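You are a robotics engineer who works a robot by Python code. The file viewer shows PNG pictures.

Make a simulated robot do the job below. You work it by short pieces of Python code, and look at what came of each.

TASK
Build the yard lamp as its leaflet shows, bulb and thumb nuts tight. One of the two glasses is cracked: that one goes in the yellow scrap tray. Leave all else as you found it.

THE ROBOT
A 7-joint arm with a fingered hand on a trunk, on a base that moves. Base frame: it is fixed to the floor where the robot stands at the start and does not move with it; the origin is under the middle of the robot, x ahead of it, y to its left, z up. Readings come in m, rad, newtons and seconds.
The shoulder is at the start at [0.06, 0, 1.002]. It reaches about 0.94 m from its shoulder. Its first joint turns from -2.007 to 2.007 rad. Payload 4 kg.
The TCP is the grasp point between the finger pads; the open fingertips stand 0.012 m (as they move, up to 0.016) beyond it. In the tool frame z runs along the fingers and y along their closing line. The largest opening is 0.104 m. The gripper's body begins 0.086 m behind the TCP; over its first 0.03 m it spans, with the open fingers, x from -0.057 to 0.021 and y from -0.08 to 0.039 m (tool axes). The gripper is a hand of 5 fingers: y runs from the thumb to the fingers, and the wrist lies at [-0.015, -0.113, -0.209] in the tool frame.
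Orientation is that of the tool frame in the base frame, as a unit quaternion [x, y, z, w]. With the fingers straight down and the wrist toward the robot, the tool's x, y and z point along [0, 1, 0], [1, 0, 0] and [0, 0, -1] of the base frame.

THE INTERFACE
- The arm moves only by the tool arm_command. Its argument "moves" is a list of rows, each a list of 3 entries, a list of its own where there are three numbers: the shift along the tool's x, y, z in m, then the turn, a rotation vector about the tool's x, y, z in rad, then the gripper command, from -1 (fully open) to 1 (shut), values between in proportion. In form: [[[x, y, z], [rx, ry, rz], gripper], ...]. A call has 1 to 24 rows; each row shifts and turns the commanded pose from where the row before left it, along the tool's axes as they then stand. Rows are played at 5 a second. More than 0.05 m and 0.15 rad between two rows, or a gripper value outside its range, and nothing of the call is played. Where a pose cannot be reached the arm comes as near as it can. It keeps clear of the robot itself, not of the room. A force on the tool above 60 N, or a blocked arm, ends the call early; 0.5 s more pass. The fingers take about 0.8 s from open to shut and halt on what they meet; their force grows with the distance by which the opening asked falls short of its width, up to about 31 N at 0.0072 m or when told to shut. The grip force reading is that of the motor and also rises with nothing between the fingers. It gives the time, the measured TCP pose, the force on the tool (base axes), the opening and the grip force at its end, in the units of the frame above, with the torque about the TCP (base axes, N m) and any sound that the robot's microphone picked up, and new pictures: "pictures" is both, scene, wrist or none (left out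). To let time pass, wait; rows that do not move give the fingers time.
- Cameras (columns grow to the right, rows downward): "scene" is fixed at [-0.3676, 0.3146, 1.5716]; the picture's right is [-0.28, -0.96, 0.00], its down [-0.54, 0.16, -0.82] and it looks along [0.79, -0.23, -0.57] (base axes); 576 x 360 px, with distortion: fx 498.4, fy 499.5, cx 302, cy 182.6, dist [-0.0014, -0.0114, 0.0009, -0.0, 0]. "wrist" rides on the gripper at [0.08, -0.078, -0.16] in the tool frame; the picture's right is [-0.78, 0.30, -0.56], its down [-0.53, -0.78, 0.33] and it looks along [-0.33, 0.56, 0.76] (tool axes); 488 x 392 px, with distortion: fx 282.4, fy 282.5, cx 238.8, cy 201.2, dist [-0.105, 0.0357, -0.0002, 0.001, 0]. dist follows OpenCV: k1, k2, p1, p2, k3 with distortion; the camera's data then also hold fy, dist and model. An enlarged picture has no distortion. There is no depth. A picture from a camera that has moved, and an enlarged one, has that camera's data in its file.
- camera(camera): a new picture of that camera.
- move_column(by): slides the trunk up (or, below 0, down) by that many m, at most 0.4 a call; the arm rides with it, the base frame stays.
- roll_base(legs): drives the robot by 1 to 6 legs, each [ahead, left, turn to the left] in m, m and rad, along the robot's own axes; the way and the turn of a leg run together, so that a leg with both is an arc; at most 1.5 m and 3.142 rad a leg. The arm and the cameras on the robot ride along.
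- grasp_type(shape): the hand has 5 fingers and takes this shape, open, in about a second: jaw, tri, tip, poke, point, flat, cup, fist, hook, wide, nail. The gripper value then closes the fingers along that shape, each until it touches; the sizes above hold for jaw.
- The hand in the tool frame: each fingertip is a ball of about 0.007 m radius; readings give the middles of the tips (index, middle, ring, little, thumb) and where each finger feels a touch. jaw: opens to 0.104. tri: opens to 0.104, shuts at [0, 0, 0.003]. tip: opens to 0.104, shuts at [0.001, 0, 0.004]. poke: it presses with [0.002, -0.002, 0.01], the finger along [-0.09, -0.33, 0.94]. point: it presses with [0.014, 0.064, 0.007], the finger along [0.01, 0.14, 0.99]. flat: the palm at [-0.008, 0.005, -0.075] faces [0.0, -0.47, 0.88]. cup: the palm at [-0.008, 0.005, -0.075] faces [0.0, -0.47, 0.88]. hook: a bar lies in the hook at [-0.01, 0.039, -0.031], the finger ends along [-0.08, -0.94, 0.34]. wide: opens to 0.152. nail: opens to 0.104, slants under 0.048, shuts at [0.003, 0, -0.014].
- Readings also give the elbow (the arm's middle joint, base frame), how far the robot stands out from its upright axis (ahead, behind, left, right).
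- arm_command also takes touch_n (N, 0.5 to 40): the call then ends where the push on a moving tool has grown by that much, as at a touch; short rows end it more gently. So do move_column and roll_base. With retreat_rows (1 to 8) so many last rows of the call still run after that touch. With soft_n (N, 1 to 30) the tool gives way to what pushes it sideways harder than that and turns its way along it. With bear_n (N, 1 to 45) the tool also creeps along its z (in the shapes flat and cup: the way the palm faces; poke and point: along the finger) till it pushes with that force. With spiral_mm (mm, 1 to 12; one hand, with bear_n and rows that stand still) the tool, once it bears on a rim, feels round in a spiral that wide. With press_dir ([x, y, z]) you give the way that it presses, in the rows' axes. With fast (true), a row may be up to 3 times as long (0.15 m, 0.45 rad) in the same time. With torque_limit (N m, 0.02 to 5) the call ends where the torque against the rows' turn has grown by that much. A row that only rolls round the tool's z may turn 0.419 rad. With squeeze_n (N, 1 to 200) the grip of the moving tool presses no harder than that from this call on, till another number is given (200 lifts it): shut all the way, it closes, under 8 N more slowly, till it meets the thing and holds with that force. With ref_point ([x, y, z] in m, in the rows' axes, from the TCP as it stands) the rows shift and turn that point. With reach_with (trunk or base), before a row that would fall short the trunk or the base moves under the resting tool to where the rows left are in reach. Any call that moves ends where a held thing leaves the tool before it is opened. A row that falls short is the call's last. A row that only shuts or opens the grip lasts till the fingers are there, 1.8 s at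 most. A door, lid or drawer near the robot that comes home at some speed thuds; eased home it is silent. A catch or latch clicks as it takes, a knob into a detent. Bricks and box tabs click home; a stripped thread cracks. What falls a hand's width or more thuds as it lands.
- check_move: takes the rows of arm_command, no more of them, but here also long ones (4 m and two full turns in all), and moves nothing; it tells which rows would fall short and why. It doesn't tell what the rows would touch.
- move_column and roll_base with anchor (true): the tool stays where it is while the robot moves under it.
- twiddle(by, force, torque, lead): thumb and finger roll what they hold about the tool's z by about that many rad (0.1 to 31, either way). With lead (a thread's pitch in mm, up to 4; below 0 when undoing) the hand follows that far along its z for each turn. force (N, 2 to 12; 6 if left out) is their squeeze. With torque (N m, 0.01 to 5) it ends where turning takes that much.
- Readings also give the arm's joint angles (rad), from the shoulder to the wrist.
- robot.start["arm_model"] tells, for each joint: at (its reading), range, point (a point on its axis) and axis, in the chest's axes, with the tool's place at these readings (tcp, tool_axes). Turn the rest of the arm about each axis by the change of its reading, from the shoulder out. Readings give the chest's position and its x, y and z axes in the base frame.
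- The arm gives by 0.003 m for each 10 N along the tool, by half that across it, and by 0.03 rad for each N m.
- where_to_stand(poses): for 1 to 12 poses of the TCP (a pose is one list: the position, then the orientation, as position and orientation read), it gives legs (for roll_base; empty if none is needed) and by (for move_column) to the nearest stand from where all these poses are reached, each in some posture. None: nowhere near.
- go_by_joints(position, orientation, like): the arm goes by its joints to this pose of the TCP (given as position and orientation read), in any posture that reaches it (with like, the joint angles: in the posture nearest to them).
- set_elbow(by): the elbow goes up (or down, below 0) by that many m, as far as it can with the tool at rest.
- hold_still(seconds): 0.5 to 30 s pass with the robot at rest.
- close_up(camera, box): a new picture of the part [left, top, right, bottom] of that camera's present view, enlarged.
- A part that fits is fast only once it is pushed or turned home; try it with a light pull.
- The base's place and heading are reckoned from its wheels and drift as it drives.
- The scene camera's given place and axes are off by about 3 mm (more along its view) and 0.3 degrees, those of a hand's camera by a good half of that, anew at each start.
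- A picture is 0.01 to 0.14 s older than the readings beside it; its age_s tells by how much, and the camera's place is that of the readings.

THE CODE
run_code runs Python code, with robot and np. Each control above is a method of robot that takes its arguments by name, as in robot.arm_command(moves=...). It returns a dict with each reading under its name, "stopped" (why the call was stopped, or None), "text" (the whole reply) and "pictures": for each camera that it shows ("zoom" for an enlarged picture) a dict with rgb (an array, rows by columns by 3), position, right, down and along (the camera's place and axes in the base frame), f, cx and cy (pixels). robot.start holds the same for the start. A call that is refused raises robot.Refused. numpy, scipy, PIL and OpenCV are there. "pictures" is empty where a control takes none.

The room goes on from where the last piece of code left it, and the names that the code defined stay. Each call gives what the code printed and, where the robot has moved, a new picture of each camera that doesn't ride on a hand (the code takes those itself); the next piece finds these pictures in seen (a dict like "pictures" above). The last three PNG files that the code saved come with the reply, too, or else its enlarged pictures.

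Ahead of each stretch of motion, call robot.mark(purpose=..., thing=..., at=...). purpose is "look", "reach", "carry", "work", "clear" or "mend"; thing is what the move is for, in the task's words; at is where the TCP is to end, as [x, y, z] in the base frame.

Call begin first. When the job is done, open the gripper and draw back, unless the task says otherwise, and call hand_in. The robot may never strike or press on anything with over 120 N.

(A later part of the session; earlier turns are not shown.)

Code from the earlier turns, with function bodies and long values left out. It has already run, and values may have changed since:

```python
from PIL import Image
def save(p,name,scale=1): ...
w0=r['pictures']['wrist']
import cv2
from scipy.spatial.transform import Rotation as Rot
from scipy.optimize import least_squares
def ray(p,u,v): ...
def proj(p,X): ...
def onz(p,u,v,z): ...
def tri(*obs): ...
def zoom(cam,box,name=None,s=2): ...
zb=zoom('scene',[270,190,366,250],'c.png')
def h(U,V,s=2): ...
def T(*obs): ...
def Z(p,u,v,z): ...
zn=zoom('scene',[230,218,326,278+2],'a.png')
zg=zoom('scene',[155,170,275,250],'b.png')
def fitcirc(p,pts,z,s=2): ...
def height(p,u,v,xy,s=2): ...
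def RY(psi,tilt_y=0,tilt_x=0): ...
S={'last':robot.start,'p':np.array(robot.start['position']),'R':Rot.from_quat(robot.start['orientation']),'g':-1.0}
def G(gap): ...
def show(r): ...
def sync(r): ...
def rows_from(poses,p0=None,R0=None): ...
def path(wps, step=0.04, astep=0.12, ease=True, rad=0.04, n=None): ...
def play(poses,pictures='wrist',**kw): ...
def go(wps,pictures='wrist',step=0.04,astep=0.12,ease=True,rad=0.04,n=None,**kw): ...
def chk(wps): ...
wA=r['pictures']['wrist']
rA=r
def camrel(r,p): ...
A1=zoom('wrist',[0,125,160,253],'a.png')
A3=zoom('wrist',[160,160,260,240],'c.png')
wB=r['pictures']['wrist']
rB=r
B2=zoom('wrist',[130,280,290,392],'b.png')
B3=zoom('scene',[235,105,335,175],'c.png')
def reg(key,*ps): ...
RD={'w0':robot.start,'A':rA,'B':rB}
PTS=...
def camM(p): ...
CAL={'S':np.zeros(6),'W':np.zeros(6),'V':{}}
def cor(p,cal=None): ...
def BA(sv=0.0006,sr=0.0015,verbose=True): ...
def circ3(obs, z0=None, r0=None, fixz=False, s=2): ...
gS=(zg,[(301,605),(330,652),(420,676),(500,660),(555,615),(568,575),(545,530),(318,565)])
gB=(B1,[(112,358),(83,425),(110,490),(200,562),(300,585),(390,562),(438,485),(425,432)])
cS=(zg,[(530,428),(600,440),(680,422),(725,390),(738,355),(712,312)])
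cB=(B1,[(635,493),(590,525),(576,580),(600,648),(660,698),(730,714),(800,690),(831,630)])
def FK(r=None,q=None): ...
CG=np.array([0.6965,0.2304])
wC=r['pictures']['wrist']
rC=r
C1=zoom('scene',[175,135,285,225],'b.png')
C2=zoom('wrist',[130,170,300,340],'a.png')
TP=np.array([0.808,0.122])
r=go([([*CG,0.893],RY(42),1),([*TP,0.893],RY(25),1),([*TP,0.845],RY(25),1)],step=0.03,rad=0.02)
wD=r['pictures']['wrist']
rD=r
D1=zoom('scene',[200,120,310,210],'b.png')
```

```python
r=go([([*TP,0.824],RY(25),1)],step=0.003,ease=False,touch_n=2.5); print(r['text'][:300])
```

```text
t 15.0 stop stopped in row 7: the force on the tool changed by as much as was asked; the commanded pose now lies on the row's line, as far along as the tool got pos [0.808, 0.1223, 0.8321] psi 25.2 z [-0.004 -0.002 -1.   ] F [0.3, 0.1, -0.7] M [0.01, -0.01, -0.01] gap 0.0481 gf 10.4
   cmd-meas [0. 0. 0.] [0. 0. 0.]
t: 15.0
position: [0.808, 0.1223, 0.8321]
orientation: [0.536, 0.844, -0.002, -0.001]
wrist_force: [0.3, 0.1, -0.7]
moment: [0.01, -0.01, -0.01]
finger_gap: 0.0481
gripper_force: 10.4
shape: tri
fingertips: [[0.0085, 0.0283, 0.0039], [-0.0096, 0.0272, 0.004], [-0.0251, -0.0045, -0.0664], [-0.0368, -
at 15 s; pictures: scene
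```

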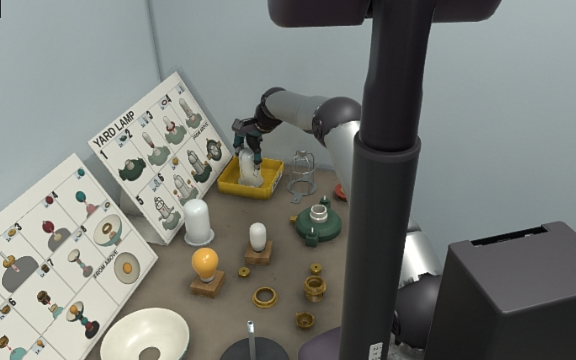

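```python
def ZC(p,u,v,z): return onz(cor(p),*h(u,v),z)
cs=np.array([ZC(zn,*q,0.7812) for q in [(192,447),(472,461),(507,263),(236,251)]]); print(cs.mean(0)); BU=cs.mean(0)[:2]
robot.mark(purpose='clear',thing='cracked glass',at=[0.80,0.122,0.91])
r=play([(S['p'],S['R'],G(0.088))],pictures=None)
robot.mark(purpose='reach',thing='bulb',at=[float(BU[0]),float(BU[1]),0.828])
r=go([([*TP,0.915],RY(25),G(0.088)),([0.56,0.155,0.915],RY(30),G(0.088)),([*BU,0.89],RY(30),G(0.088))],rad=0.025,pictures=None)
r=robot.grasp_type(shape='tip'); S['g']=-1; show(r); print(r['fingertips'])
rE=r; wE=robot.camera(camera='wrist')['pictures']['wrist']; save(wE,'a.png',2)
E1=zoom('scene',[205,140,335,250],'b.png')
```

```text
[0.501  0.1647 0.7812]
t 16.6 stop None pos [0.8078, 0.1224, 0.832] psi 25.2 z [-0.004 -0.002 -1.   ] F [0.2, 0.1, 0.2] M [0.01, -0.01, 0.0] gap 0.0875 gf 0.1
   cmd-meas [ 0.0002 -0.0001  0.0001] [0. 0. 0.]
t 19.6 stop None pos [0.5001, 0.1657, 0.8903] psi 30.0 z [ 0.005  0.004 -1.   ] F [-0.7, 0.4, 0.1] M [0.04, 0.01, -0.01] gap 0.0875 gf 0.1
   cmd-meas [ 0.0009 -0.001  -0.0003] [-0.004  0.005  0.   ]
t 20.6 stop None pos [0.5001, 0.1655, 0.8905] psi 30.0 z [ 0.002  0.003 -1.   ] F [0.5, -0.6, -0.5] M [0.0, 0.01, 0.02] gap 0.0972 gf 0.1
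[[0.0012, 0.0567, 0.0033], [-0.0101, -0.0035, -0.0432], [-0.025, -0.0065, -0.0558], [-0.036, -0.008, -0.0622], [-0.0002, -0.0593, 0.0014]]
at 21 s; pictures: scene, a.png, b.png
```

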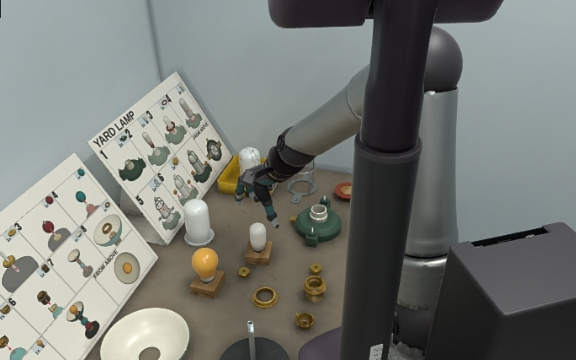

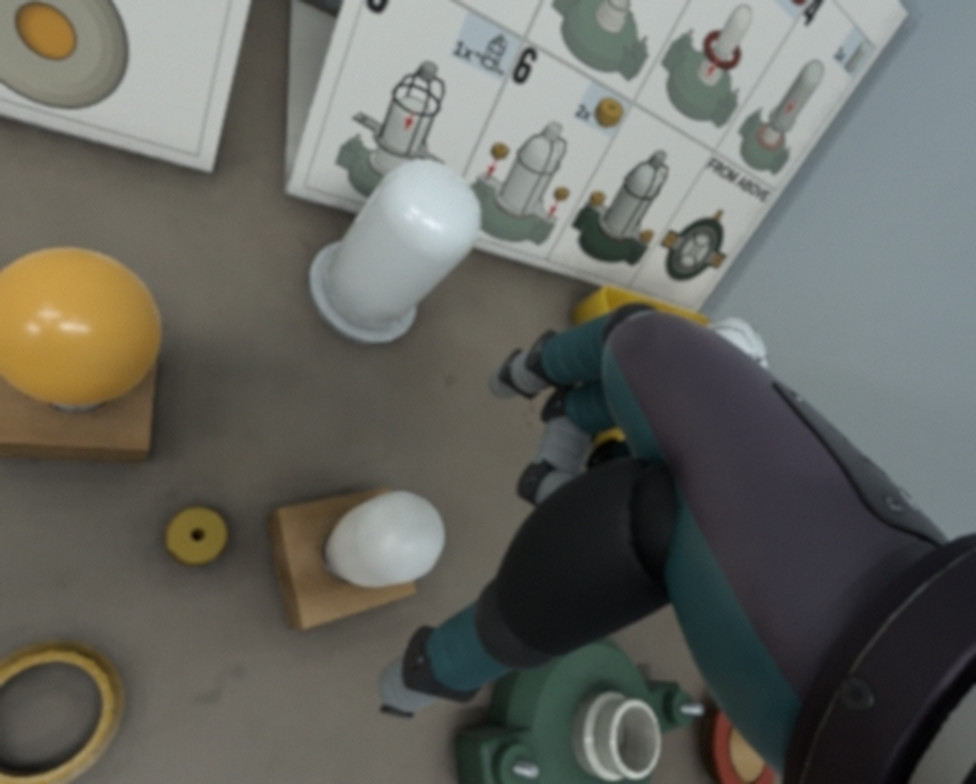

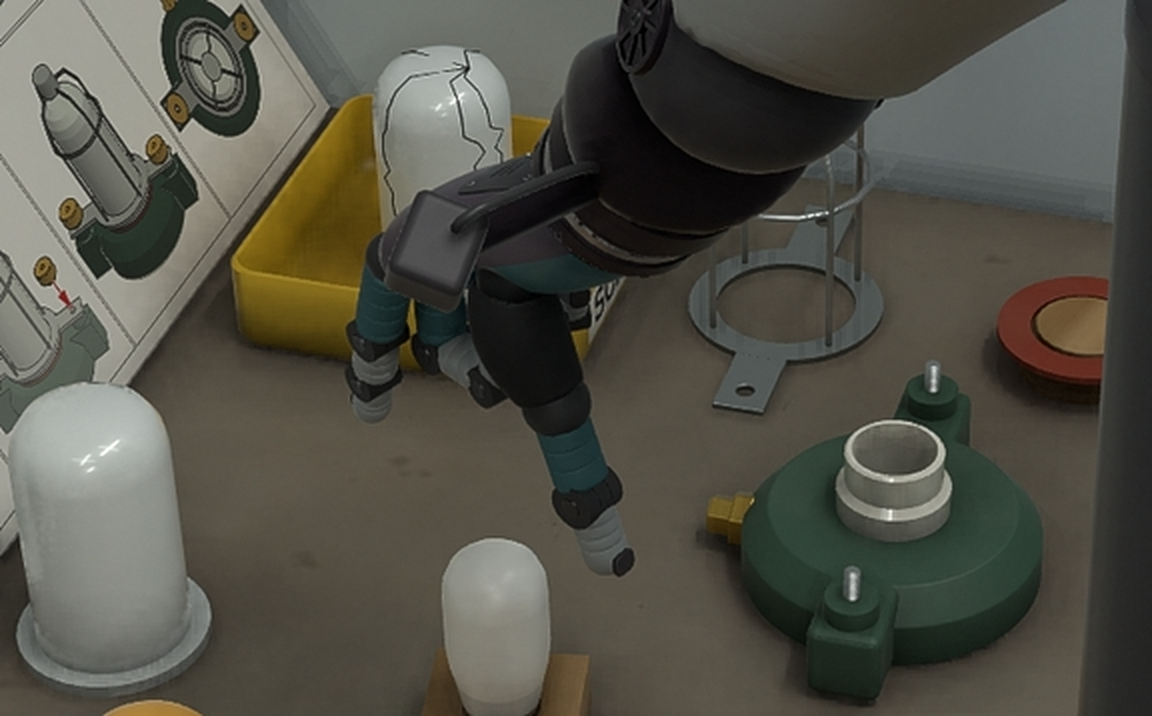

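```python
E2=zoom('wrist',[75,215,260,365],'a.png')
E3=zoom('wrist',[220,300,360,392],'b.png')
E4=zoom('wrist',[90,60,250,190],'c.png')
reg('E',wE,E2,E3,E4); reg('S',E1,D1); RD['E']=rE; RD['D']=rD; reg('D',wD)
```

```text
at 24 s; pictures: a.png, b.png, c.png
```

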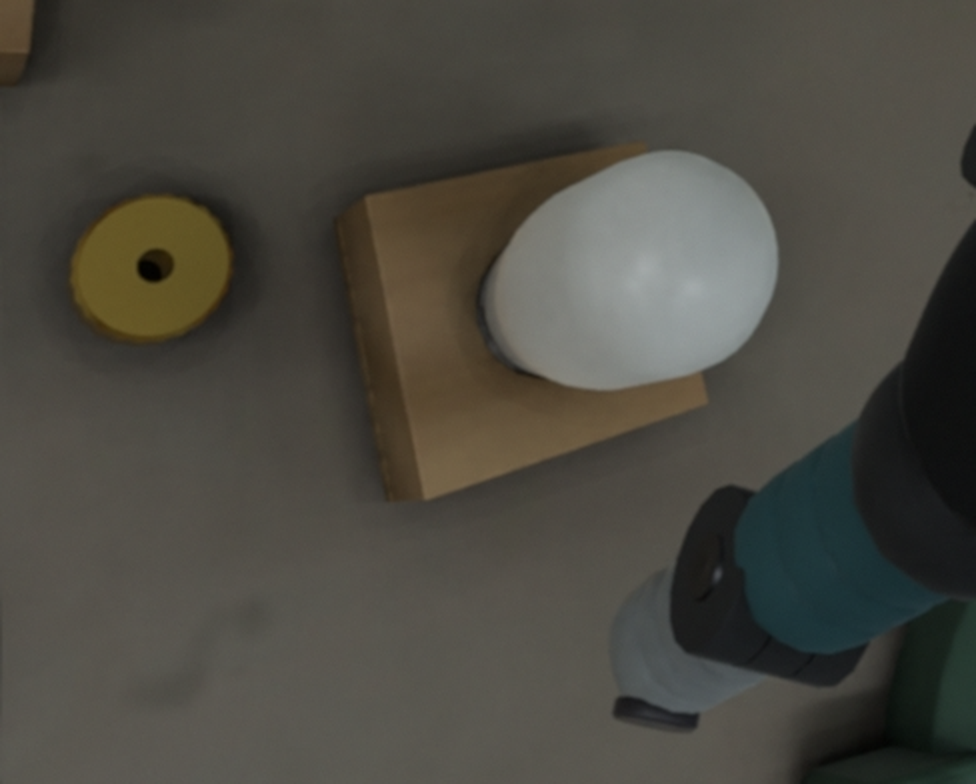

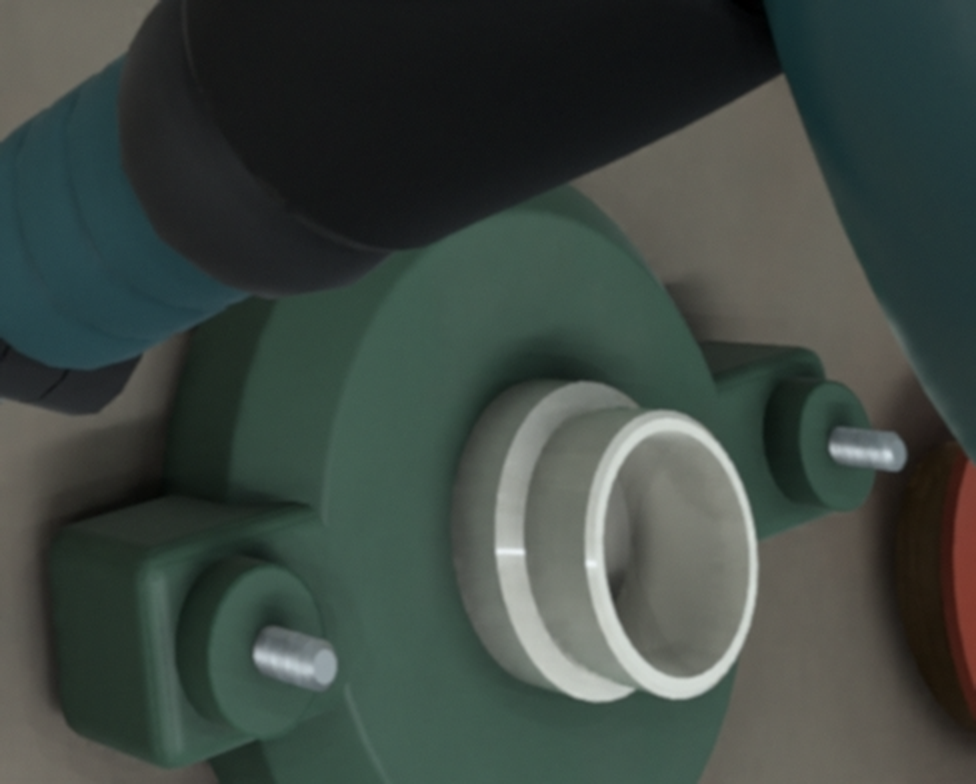

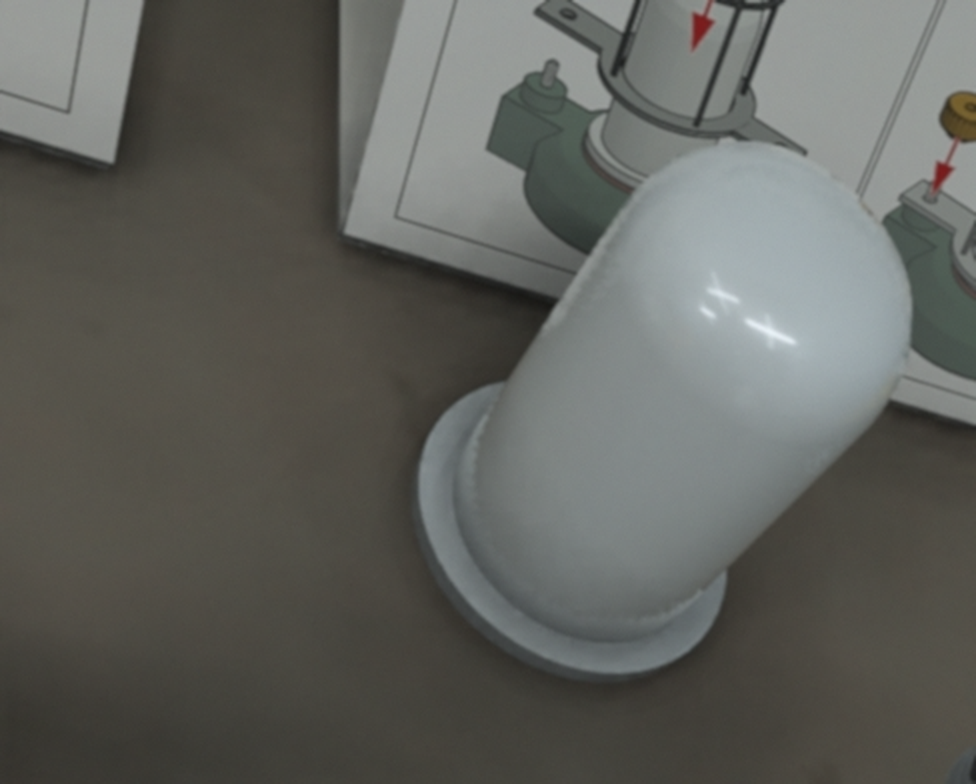

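```python
PTS['studF'].append((E3,894,451)); PTS['studN']=[(zb,507,449),(E3,323,666)]
PTS['sock'].append((E3,676,554))
PTS['bk1']=[(zn,192,447),(E2,365,196)]; PTS['bk2']=[(zn,472,461),(E2,424,498)]; PTS['bk3']=[(zn,507,263),(E2,708,403)]; PTS['bk4']=[(zn,236,251),(E2,645,143)]
PTS['nut1']=[(zn,180,611),(E2,155,265)]
PTS['lf']=[(zg,156,628),(E4,397,216)]
PTS['cr1'].append((C2,286,441)); PTS['cr2'].append((C2,383,602)); PTS['cr3'].append((C2,403,614))
FIX=[(B3,350,530,'B',rB['fingertips'][0],0.0012),(B3,712,660,'B',rB['fingertips'][4],0.0012),
(C1,328,411,'C',rC['fingertips'][0],.0012),(C1,588,496,'C',rC['fingertips'][4],.0012),
(E1,371,405,'E',rE['fingertips'][0],.0012),(E1,608,555,'E',rE['fingertips'][4],.0012),
(C2,614,116,'C',rC['fingertips'][0],.0012),(C2,686,162,'C',rC['fingertips'][1],.0012),(C2,447,710,'C',rC['fingertips'][4],.0012),
(E2,668,650,'E',rE['fingertips'][4],.0012),(A3,828,266,'A',rA['fingertips'][0],.0012),(B2,440,392,'B',rB['fingertips'][4],.0012)]
CIRC={'cg':[cS,cB,(C2,[(400,275),(300,293),(225,365),(201,470),(222,570),(290,640),(370,662),(450,648)])],
'gg':[gS,gB,(E4,[(503,383),(450,407),(420,470),(440,545),(510,632),(600,673),(680,662),(725,600)])],
'sk':[(zb,[(492,232),(520,192),(585,173),(650,190),(678,232),(650,272),(580,288),(520,272)]),(E3,[(660,410),(615,445),(588,540),(605,640),(675,699),(735,660),(757,565),(730,465)]),(A1,[(465,210),(380,237),(349,305),(390,378),(490,416),(575,390),(607,325),(560,240)])]}
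CIRC0={'cg':[.695,.229,.762,.036],'gg':[.608,.292,.762,.036],'sk':[.562,-.002,.817,.0195]}
TOUCH=[('cg','C',[0.0002,-0.0044,0.004],0.0007)]
GIV={'w0':w0,'A':wA,'B':wB,'C':wC,'E':wE}
def poseof(r): return np.array(r['position']),Rot.from_quat(r['orientation']).as_matrix()
def rv(v): return cv2.Rodrigues(np.array(v,float))[0]
def lg(M): return cv2.Rodrigues(M)[0].ravel()
MP=np.array([0.08,-0.078,-0.16])
def mountR(): return Rot.from_matrix([poseof(RD[v])[1].T@camM(GIV[v]) for v in GIV]).mean().as_matrix()
def isscene(p): return np.linalg.norm(np.array(p['position'])-[-0.3676,0.3146,1.5716])<0.01
def tcpof(v,cal):
    P,M=poseof(RD[v]); d=cal['V'].get(v)
    if d is None:
        if v in GIV:
            g=GIV[v]; M2=camM(g)@MR.T; M=M@rv(lg(M.T@M2)/2); P=(P+g['position']-M@MP)/2
        return P,M
    return P+d[:3],rv(d[3:])@M
def cor(p,cal=None):
    cal=cal or CAL; q=dict(p)
    if isscene(p):
        M=camM(p); c=cal['S']; o=p['position']+M@c[:3]; M=M@rv(c[3:])
    else:
        P,Mt=tcpof(p['view'],cal); c=cal['W']; o=P+Mt@(MP+c[:3]); M=Mt@MR@rv(c[3:])
    q['position']=o; q['right'],q['down'],q['along']=M.T; return q
def BA(verbose=True):
    global MR
    MR=mountR()
    names=list(PTS); cn=list(CIRC); views=sorted(({o[0]['view'] for n in names for o in PTS[n]}|{o[0]['view'] for n in cn for o in CIRC[n]})-{'S'})
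    X0=np.array([T(*PTS[n])[0] for n in names]).ravel(); nv=12+6*len(views)
    def unpack(x): return {'S':x[:6],'W':x[6:12],'V':{v:x[12+6*i:18+6*i] for i,v in enumerate(views)}}, x[nv:nv+3*len(names)].reshape(-1,3), x[nv+3*len(names):].reshape(-1,4)
    def res(x,det=False):
        cal,X,C=unpack(x); out=[]; cache={}; D=[]
        def cc(p):
            if id(p) not in cache: cache[id(p)]=cor(p,cal)
            return cache[id(p)]
        for n,Xi in zip(names,X):
            for p,u,v in PTS[n]:
                e=(proj(cc(p),Xi)[0]-np.array(h(u,v))); out+=list(e/1.0); D.append((n,p['view'],e.round(1)))
        for n,c in zip(cn,C):
            for p,pts in CIRC[n]:
                e=np.array([np.linalg.norm(onz(cc(p),*h(u,v),c[2])[:2]-c[:2])-c[3] for u,v in pts]); out+=list(e/0.0005)
        for n,vw,tp,sg in TOUCH:
            P,M=tcpof(vw,cal); c=C[cn.index(n)] if n in cn else X[names.index(n)]; e=(P+M@np.array(tp))[:2]-c[:2]; out+=list(e/sg); D.append(('fix',n,e.round(4)))
        for p,u,v,vw,tp,sg in FIX:
            P,M=tcpof(vw,cal); Xi=P+M@np.array(tp); q=cc(p)
            e=(proj(q,Xi)[0]-np.array(h(u,v)))*np.linalg.norm(Xi-q['position'])/q['f']; out+=list(e/sg); D.append(('fix',p['view']+vw,e.round(4)))
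        out+=list(cal['S']/np.r_[.003,.003,.005,[.005]*3])+list(cal['W']/np.r_[[.0017]*3,[.003]*3])
        for v in views:
            out+=list(cal['V'][v]/np.r_[[.0009]*3,[.002]*3])
            P,M=tcpof(v,cal); g=GIV[v]; out+=list((P+M@MP-g['position'])/.0009)+list(lg((M@MR).T@camM(g))/.002)
        return D if det else np.array(out)
    s=least_squares(res,np.r_[np.zeros(nv),X0,np.array([CIRC0[n] for n in cn]).ravel()],loss='soft_l1',f_scale=2,x_scale=0.001,max_nfev=30)
    cal,X,C=unpack(s.x); CAL.update(cal)
    if verbose:
        print('cost',s.cost,'S',cal['S'],'W',cal['W'])
        for v in views: print(v,cal['V'][v])
        for d in res(s.x,True):
            if d[0]=='fix' or np.abs(d[2]).max()>1.5: print(d)
    return {**dict(zip(names,X)),**dict(zip(cn,C))}
XP=BA()
for k,v in XP.items(): print(k,v)
print('block',np.mean([XP['bk%d'%i] for i in (1,2,3,4)],0), 'stud mid',(XP['studF']+XP['studN'])/2)
```

```text
cost 45.50844676645917 S [ 0.0003 -0.0008  0.0049 -0.0009  0.0038  0.0004] W [ 0.0003  0.0003 -0.0003  0.0007 -0.0017  0.0003]
A [ 0.001   0.0001 -0.0005 -0.0021 -0.0008 -0.0006]
B [-0.0002 -0.0006 -0.0001  0.0009  0.0006 -0.0014]
C [ 0.0001 -0.      0.001   0.0007  0.001  -0.0006]
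E [ 0.0003 -0.0002 -0.0012 -0.0003  0.0003  0.0011]
w0 [ 0.0001  0.0006 -0.0004  0.0003 -0.0003  0.0014]
('fix', 'cg', array([-0.0004, -0.0003]))
('fix', 'SB', array([-0.001 ,  0.0001]))
('fix', 'SB', array([ 0.0006, -0.0007]))
('fix', 'SC', array([0.0005, 0.0013]))
('fix', 'SC', array([0.0001, 0.0005]))
('fix', 'SE', array([0.0004, 0.0024]))
('fix', 'SE', array([-0.001 , -0.0006]))
('fix', 'CC', array([ 0.0007, -0.001 ]))
('fix', 'CC', array([-0.0002,  0.0011]))
('fix', 'CC', array([-0.0003,  0.0013]))
('fix', 'EE', array([ 0.0008, -0.0007]))
('fix', 'AA', array([ 0.001 , -0.0016]))
('fix', 'BB', array([ 0.001 , -0.0008]))
hole [0.6864 0.0215 0.7618]
tabL [0.6824 0.0368 0.7603]
tabR [0.6707 0.0183 0.7608]
junc [ 0.7028 -0.0014  0.7617]
juncL [0.7144 0.0175 0.7609]
farR [ 0.8039 -0.0625  0.7613]
wf1 [ 0.7081 -0.0217  0.7617]
wf2 [ 0.7523 -0.048   0.7613]
studF [ 0.6185 -0.0369  0.8105]
sock [ 0.5607 -0.0023  0.8177]
peg [ 0.667  -0.1212  0.7799]
crack [0.6904 0.2161 0.8657]
cr1 [0.6666 0.2393 0.7886]
cr2 [0.6725 0.2092 0.7886]
cr3 [0.6765 0.2055 0.7855]
spot [ 0.7542 -0.1123  0.7583]
knob [ 0.7427 -0.013   0.8826]
studN [0.5049 0.032  0.8116]
bk1 [0.4806 0.2005 0.7845]
bk2 [0.4616 0.1486 0.7841]
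bk3 [0.5176 0.1278 0.7835]
bk4 [0.5369 0.1799 0.7832]
nut1 [0.4469 0.2097 0.7743]
lf [0.6013 0.3652 0.773 ]
cg [0.6937 0.2288 0.7647 0.0359]
gg [0.6065 0.2908 0.7649 0.036 ]
sk [ 0.5619 -0.0027  0.8165  0.019 ]
block [0.4992 0.1642 0.7838] stud mid [ 0.5617 -0.0025  0.8111]
at 24 s; pictures: none, as the robot has not moved
```

```python
def overlay(p,curves,name,s=2,crop=None):
    im=cv2.resize(np.asarray(p['rgb']).astype(np.uint8),None,fx=s,fy=s,interpolation=cv2.INTER_CUBIC); q=cor(p)
    for c in curves:
        uv=(proj(q,np.array(c,float))+.5)*s-.5
        if len(uv)==1: cv2.drawMarker(im,tuple(int(round(x)) for x in uv[0]),(255,0,255),cv2.MARKER_CROSS,10,1)
        else: cv2.polylines(im,[(uv*16).round().astype(np.int32)],False,(255,0,255),1,cv2.LINE_AA,4)
    Image.fromarray(im).save(name)
def circ(c,r,M=None):
    t=np.linspace(0,2*np.pi,60); L=np.c_[r*np.cos(t),r*np.sin(t),0*t]
    return np.array(c)+(L if M is None else L@M.T)
BU=np.array([0.4992,0.1642])
cv=[circ([*BU,z],r) for z,r in [(0.784,.014),(0.792,.014),(0.817,.0185),(0.838,.0185),(0.848,.014),(0.853,.005)]]
overlay(zn,cv,'a.png'); overlay(E2,cv,'b.png')
```

```text
at 24 s; pictures: a.png, b.png
```

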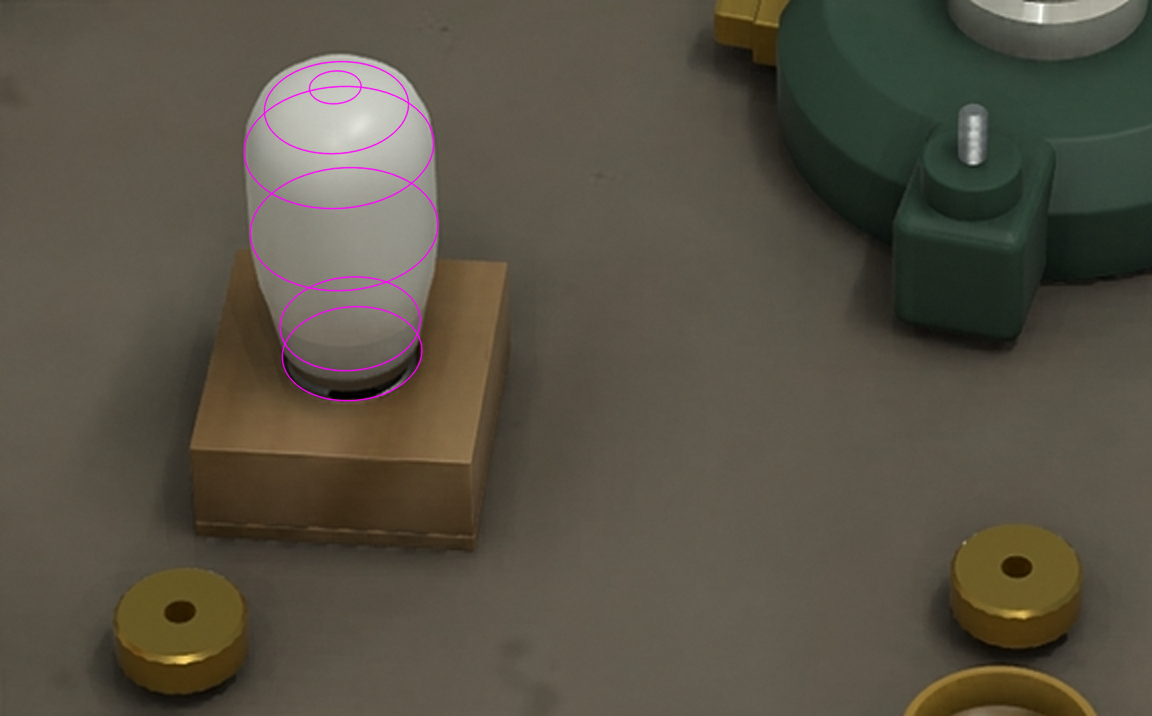

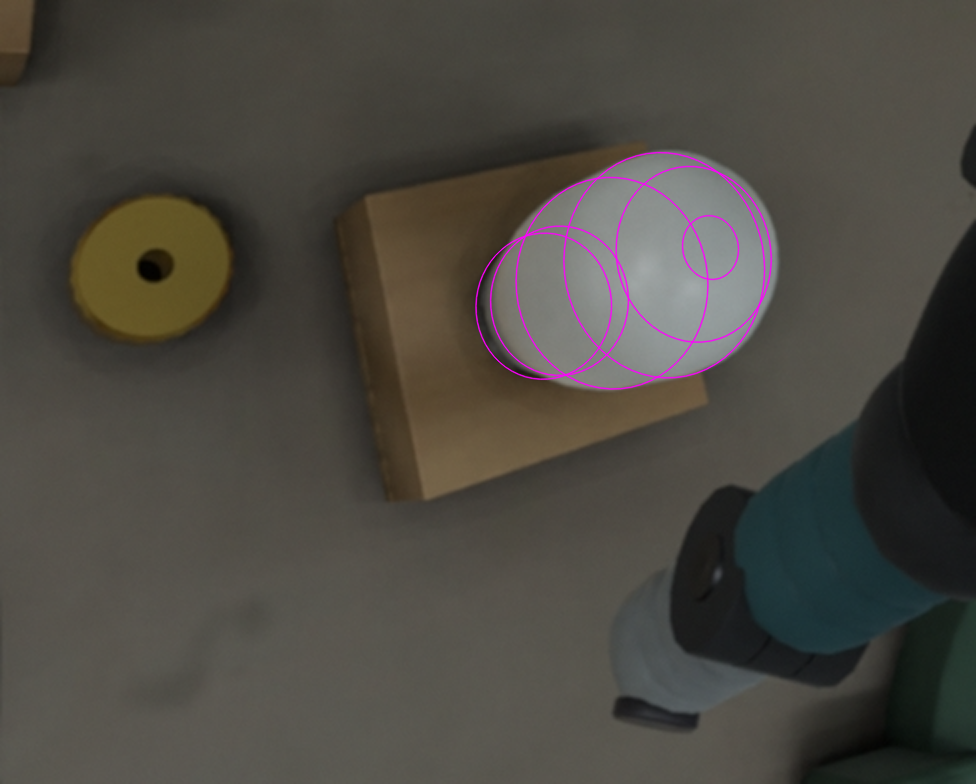

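```python
def TO(pt,psi,off=(0,0)):
    # TCP xy that puts tool point off on pt
    return np.array(pt[:2])-RY(psi).apply([off[0],off[1],0])[:2]
S['p']=tcpof('E',CAL)[0]; S['R']=Rot.from_matrix(tcpof('E',CAL)[1])
BU=np.array([0.4995,0.164]); t=TO(BU,30,(0.0006,0))
r=go([([*t,0.837],RY(30),G(0.056))],step=0.018)
rF=r; wF=r['pictures']['wrist']; reg('F',wF); RD['F']=r; GIV['F']=wF; print(r['fingertips'])
F1=zoom('wrist',[170,180,320,340]); reg('F',F1)
cv=[circ([*BU,z],r_) for z,r_ in [(0.784,.014),(0.817,.0185),(0.841,.0185),(0.855,.005)]]
overlay(F1,cv,'a.png')
F2=zoom('scene',[215,190,311,270],'b.png')
```

```text
t 27.8 stop None pos [0.4988, 0.1623, 0.8377] psi 30.0 z [ 0.002  0.003 -1.   ] F [0.2, -0.3, 0.4] M [0.0, 0.01, 0.0] gap 0.0586 gf 1.7
   cmd-meas [ 0.001   0.0012 -0.0007] [-0.003  0.002  0.   ]
[[0.0014, 0.0336, 0.0042], [-0.0092, -0.0039, -0.0483], [-0.025, -0.0065, -0.0558], [-0.036, -0.008, -0.0622], [-0.0003, -0.0378, 0.0029]]
at 28 s; pictures: scene, a.png, b.png
```

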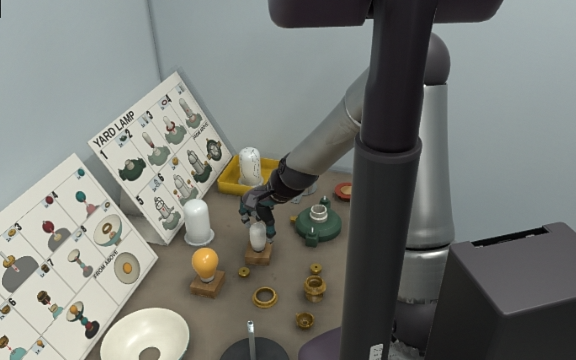

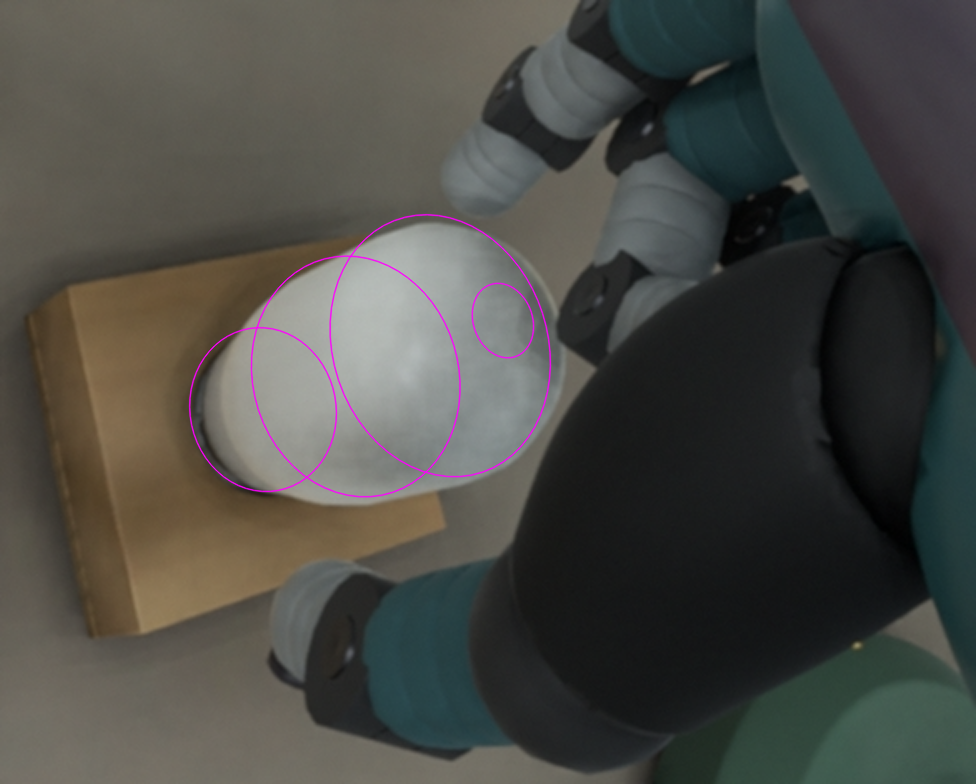

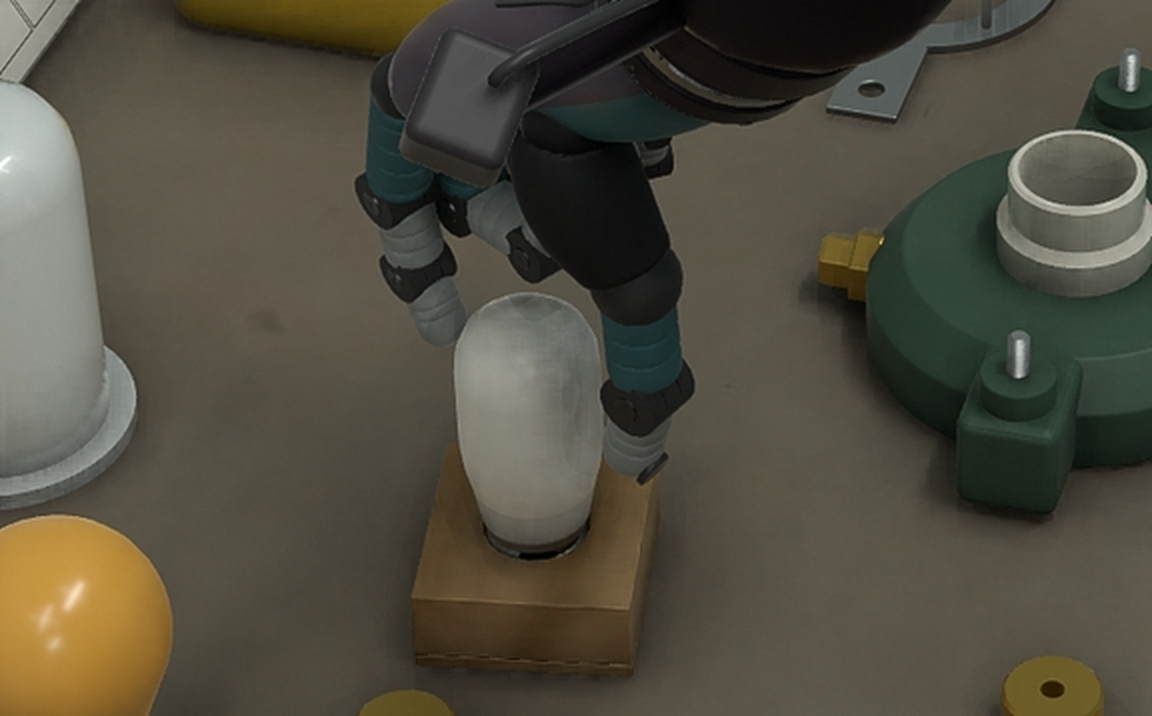

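```python
reg('S',F2)
r=play([(S['p'],S['R'],1.0)],squeeze_n=8); print(r['fingertips'],r.get('touch'))
```

```text
t 29.5 stop None pos [0.499, 0.1623, 0.8377] psi 30.0 z [ 0.004  0.002 -1.   ] F [0.3, -1.2, -0.2] M [0.01, -0.01, 0.01] gap 0.0305 gf 7.5
   cmd-meas [ 0.0008  0.0012 -0.0007] [-0.002  0.004  0.   ]
[[0.0013, 0.0187, 0.0045], [-0.0099, -0.0033, -0.0499], [-0.0256, -0.0069, -0.0588], [-0.0356, -0.008, -0.0645], [0.0003, -0.0252, 0.0034]] [[0.0022, 0.0155, 0.0035], None, None, None, [0.0011, -0.0203, 0.0031]]
at 29 s; pictures: scene
```

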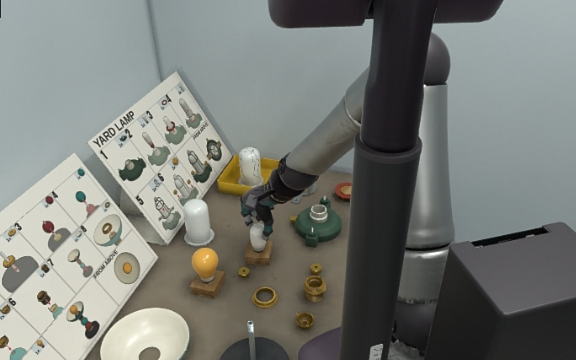

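```python
rG=r; wG=r['pictures']['wrist']; reg('G',wG); RD['G']=r; GIV['G']=wG
G1=zoom('wrist',[170,180,320,340]); reg('G',G1)
overlay(G1,cv,'a.png')
G2=zoom('scene',[215,190,311,270]); reg('S',G2); overlay(G2,cv,'b.png')
```

```text
at 29 s; pictures: a.png, b.png
```

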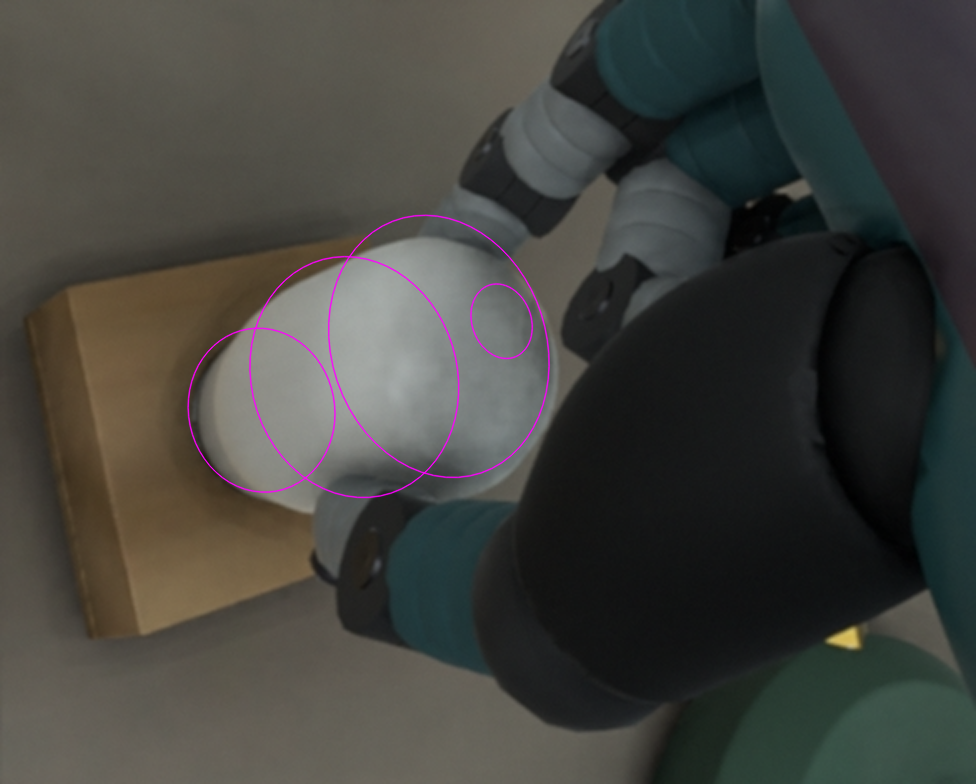

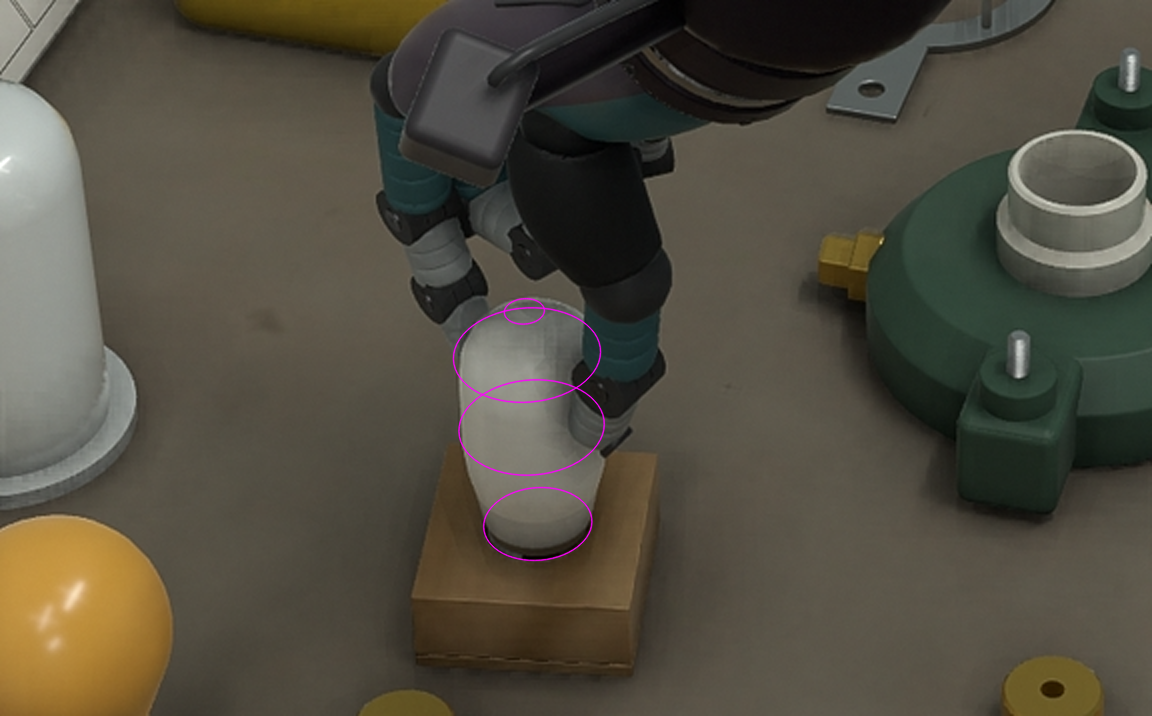

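```python
SK=np.array([0.5618,-0.0026])
t0=S['p'][:2].copy(); t=TO(SK,30,(0.0005,0.0))
robot.mark(purpose='carry',thing='bulb',at=[float(t[0]),float(t[1]),0.87])
r=go([([*t0,0.912],RY(30),1),([*t,0.912],RY(30),1),([*t,0.90],RY(30),1)],step=0.025,rad=0.025)
def snap(key,r,wbox,sbox):
    w=r['pictures'].get('wrist') or robot.camera(camera='wrist')['pictures']['wrist']; reg(key,w); RD[key]=r; GIV[key]=w
    a=zoom('wrist',wbox); reg(key,a); b=zoom('scene',sbox); reg('S',b); return w,a,b
print(r['fingertips'],r.get('touch'))
wH,H1,H2=snap('H',r,[150,200,300,330],[270,165,366,245]); save(H1,'a.png',2); save(H2,'b.png',2)
```

```text
t 32.6 stop None pos [0.5611, -0.0047, 0.9001] psi 30.0 z [ 0.002  0.003 -1.   ] F [1.1, 0.4, -1.0] M [0.04, -0.01, -0.02] gap 0.0278 gf 8.1
   cmd-meas [ 0.0009  0.0017 -0.0001] [-0.003  0.002  0.   ]
[[0.0005, 0.0205, 0.0038], [-0.0095, -0.0032, -0.0576], [-0.0246, -0.0036, -0.0657], [-0.0368, -0.0063, -0.0711], [-0.0002, -0.0238, 0.0036]] [[0.0022, 0.0148, 0.005], None, None, None, [0.0014, -0.0198, 0.0031]]
at 33 s; pictures: scene, a.png, b.png
```

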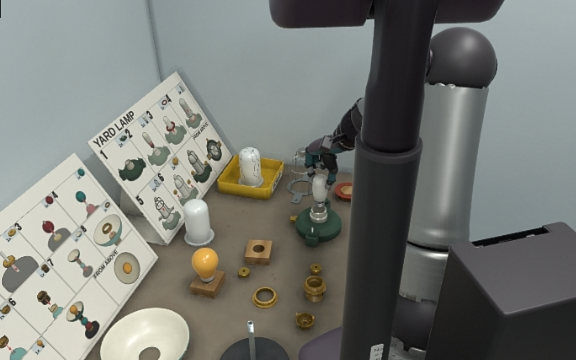

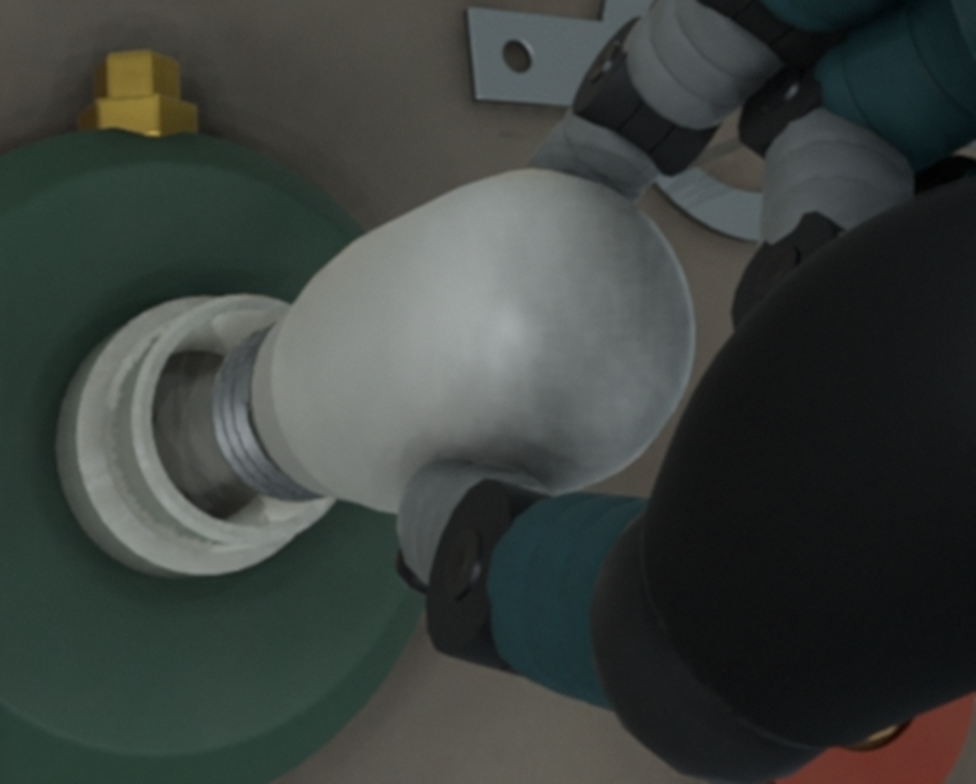

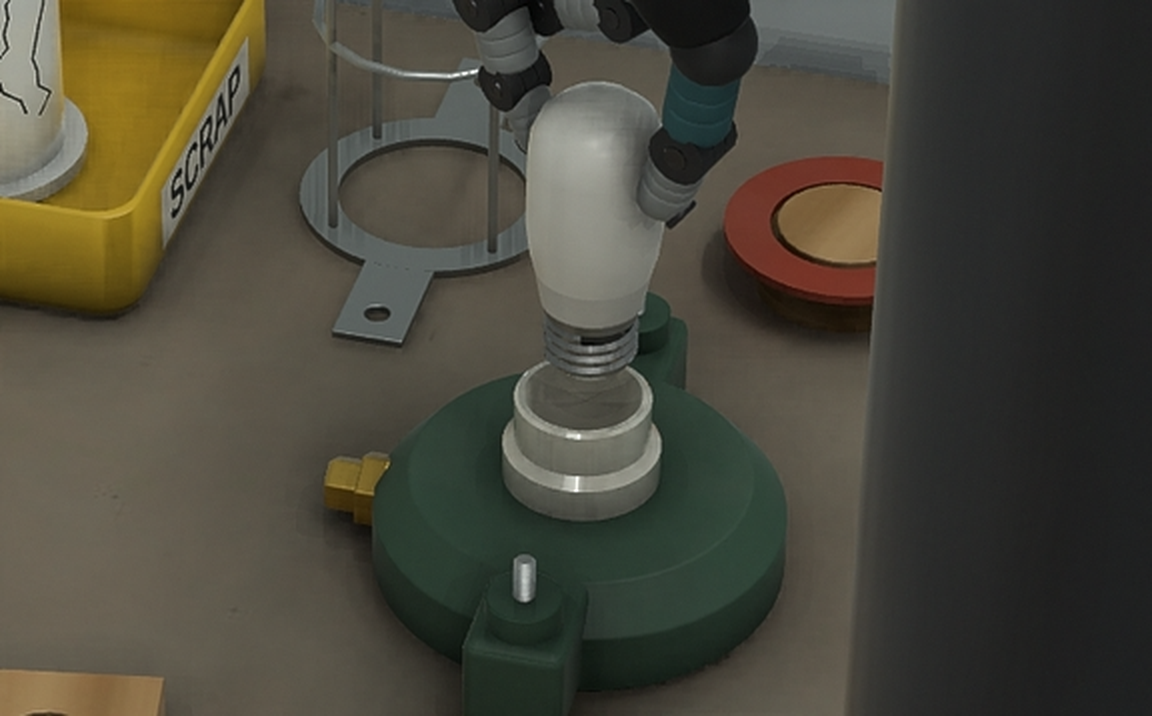

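```python
PTS['hole']+= [(H1,519,55),(H2,377,312)]; PTS['tabL']+=[(H1,468,7)]; PTS['tabR']+=[(H1,476,99)]
CIRC['sk']+= [(H1,[(240,302),(180,322),(140,375),(133,440),(160,505),(215,541),(280,535)])]
XP=BA(False); print(CAL['S'],CAL['W'],CAL['V']['H'],XP['sk'])
neck=circ3([(H2,[(544,308),(565,325),(590,329),(620,324),(642,308)]),(H1,[(272,328),(255,365),(252,410),(270,455),(300,483),(330,497)])],0.848)
cap=circ3([(H2,[(548,358),(565,372),(590,377),(615,372),(634,358)]),(H1,[(250,335),(222,365),(214,410),(230,460),(265,492),(305,500)])],0.835)
print(neck,cap,tcpof('H',CAL))
P,M=tcpof('H',CAL); c=P+M@np.array([0.0015,-0.002,0.004]); print(c)
cv=[circ(neck[0][:3],neck[0][3]),circ(cap[0][:3],cap[0][3]),circ(XP['sk'][:3],XP['sk'][3]),circ(c+[0,0,.007],.0185),circ(c-[0,0,.016],.0185)]
overlay(H1,cv,'a.png'); overlay(H2,cv,'b.png')
```

```text
[ 0.0004 -0.0007  0.0043 -0.0009  0.0039  0.0004] [ 0.0003  0.0004 -0.0004  0.0005 -0.0017  0.0005] [ 0.0001  0.0011 -0.0003  0.0003  0.0001  0.0001] [ 0.5616 -0.003   0.8165  0.0189]
(array([ 0.5595, -0.0037,  0.8516,  0.0139]), 0.00015) (array([ 0.5603, -0.0037,  0.8341,  0.0127]), 0.0002) (array([ 0.5612, -0.0036,  0.8998]), array([[-0.5   ,  0.866 ,  0.0019],
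       [ 0.866 ,  0.5   ,  0.0037],
       [ 0.0023,  0.0035, -1.    ]]))
[ 0.5588 -0.0033  0.8958]
at 33 s; pictures: a.png, b.png
```

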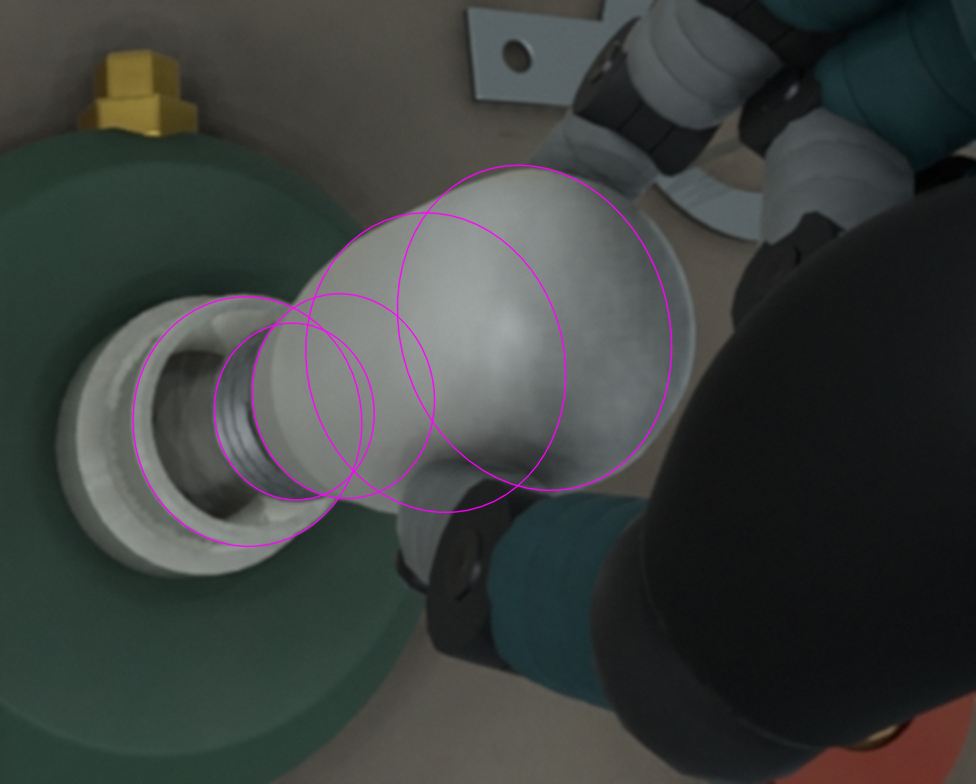

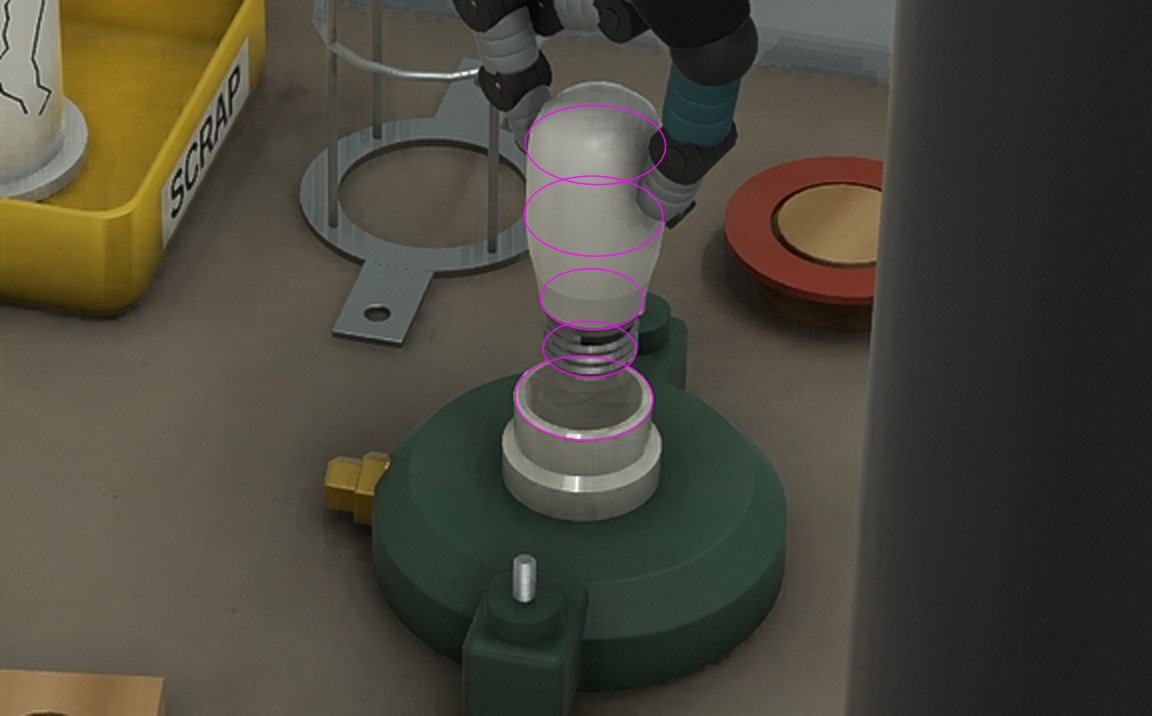

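```python
p=S['p']+[0.0018,0.0006,0]
r=go([(p+[0,0,-0.006],RY(30),1),(p+[0,0,-0.040],RY(30),1)],step=0.004,rad=0.002,ease=False,touch_n=2.5)
print(r['fingertips'],r.get('touch'))
wI,I1,I2=snap('I',r,[150,200,300,330],[270,165,366,245]); save(I1,'a.png',2); save(I2,'b.png',2)
```

```text
t 34.8 stop stopped in row 8: the force on the tool changed by as much as was asked; the commanded pose now lies on the row's line, as far along as the tool got pos [0.5632, -0.0045, 0.8785] psi 30.0 z [ 0.002  0.003 -1.   ] F [1.3, 1.4, 0.6] M [0.02, -0.04, 0.0] gap 0.0281 gf 8.1
   cmd-meas [0. 0. 0.] [0. 0. 0.]
[[0.0005, 0.0205, 0.0038], [-0.0095, -0.0032, -0.0576], [-0.0246, -0.0036, -0.0657], [-0.0368, -0.0063, -0.0711], [-0.0002, -0.0238, 0.0036]] [[0.0025, 0.0152, 0.0052], None, None, None, [0.0013, -0.0197, 0.003]]
at 35 s; pictures: scene, a.png, b.png
```

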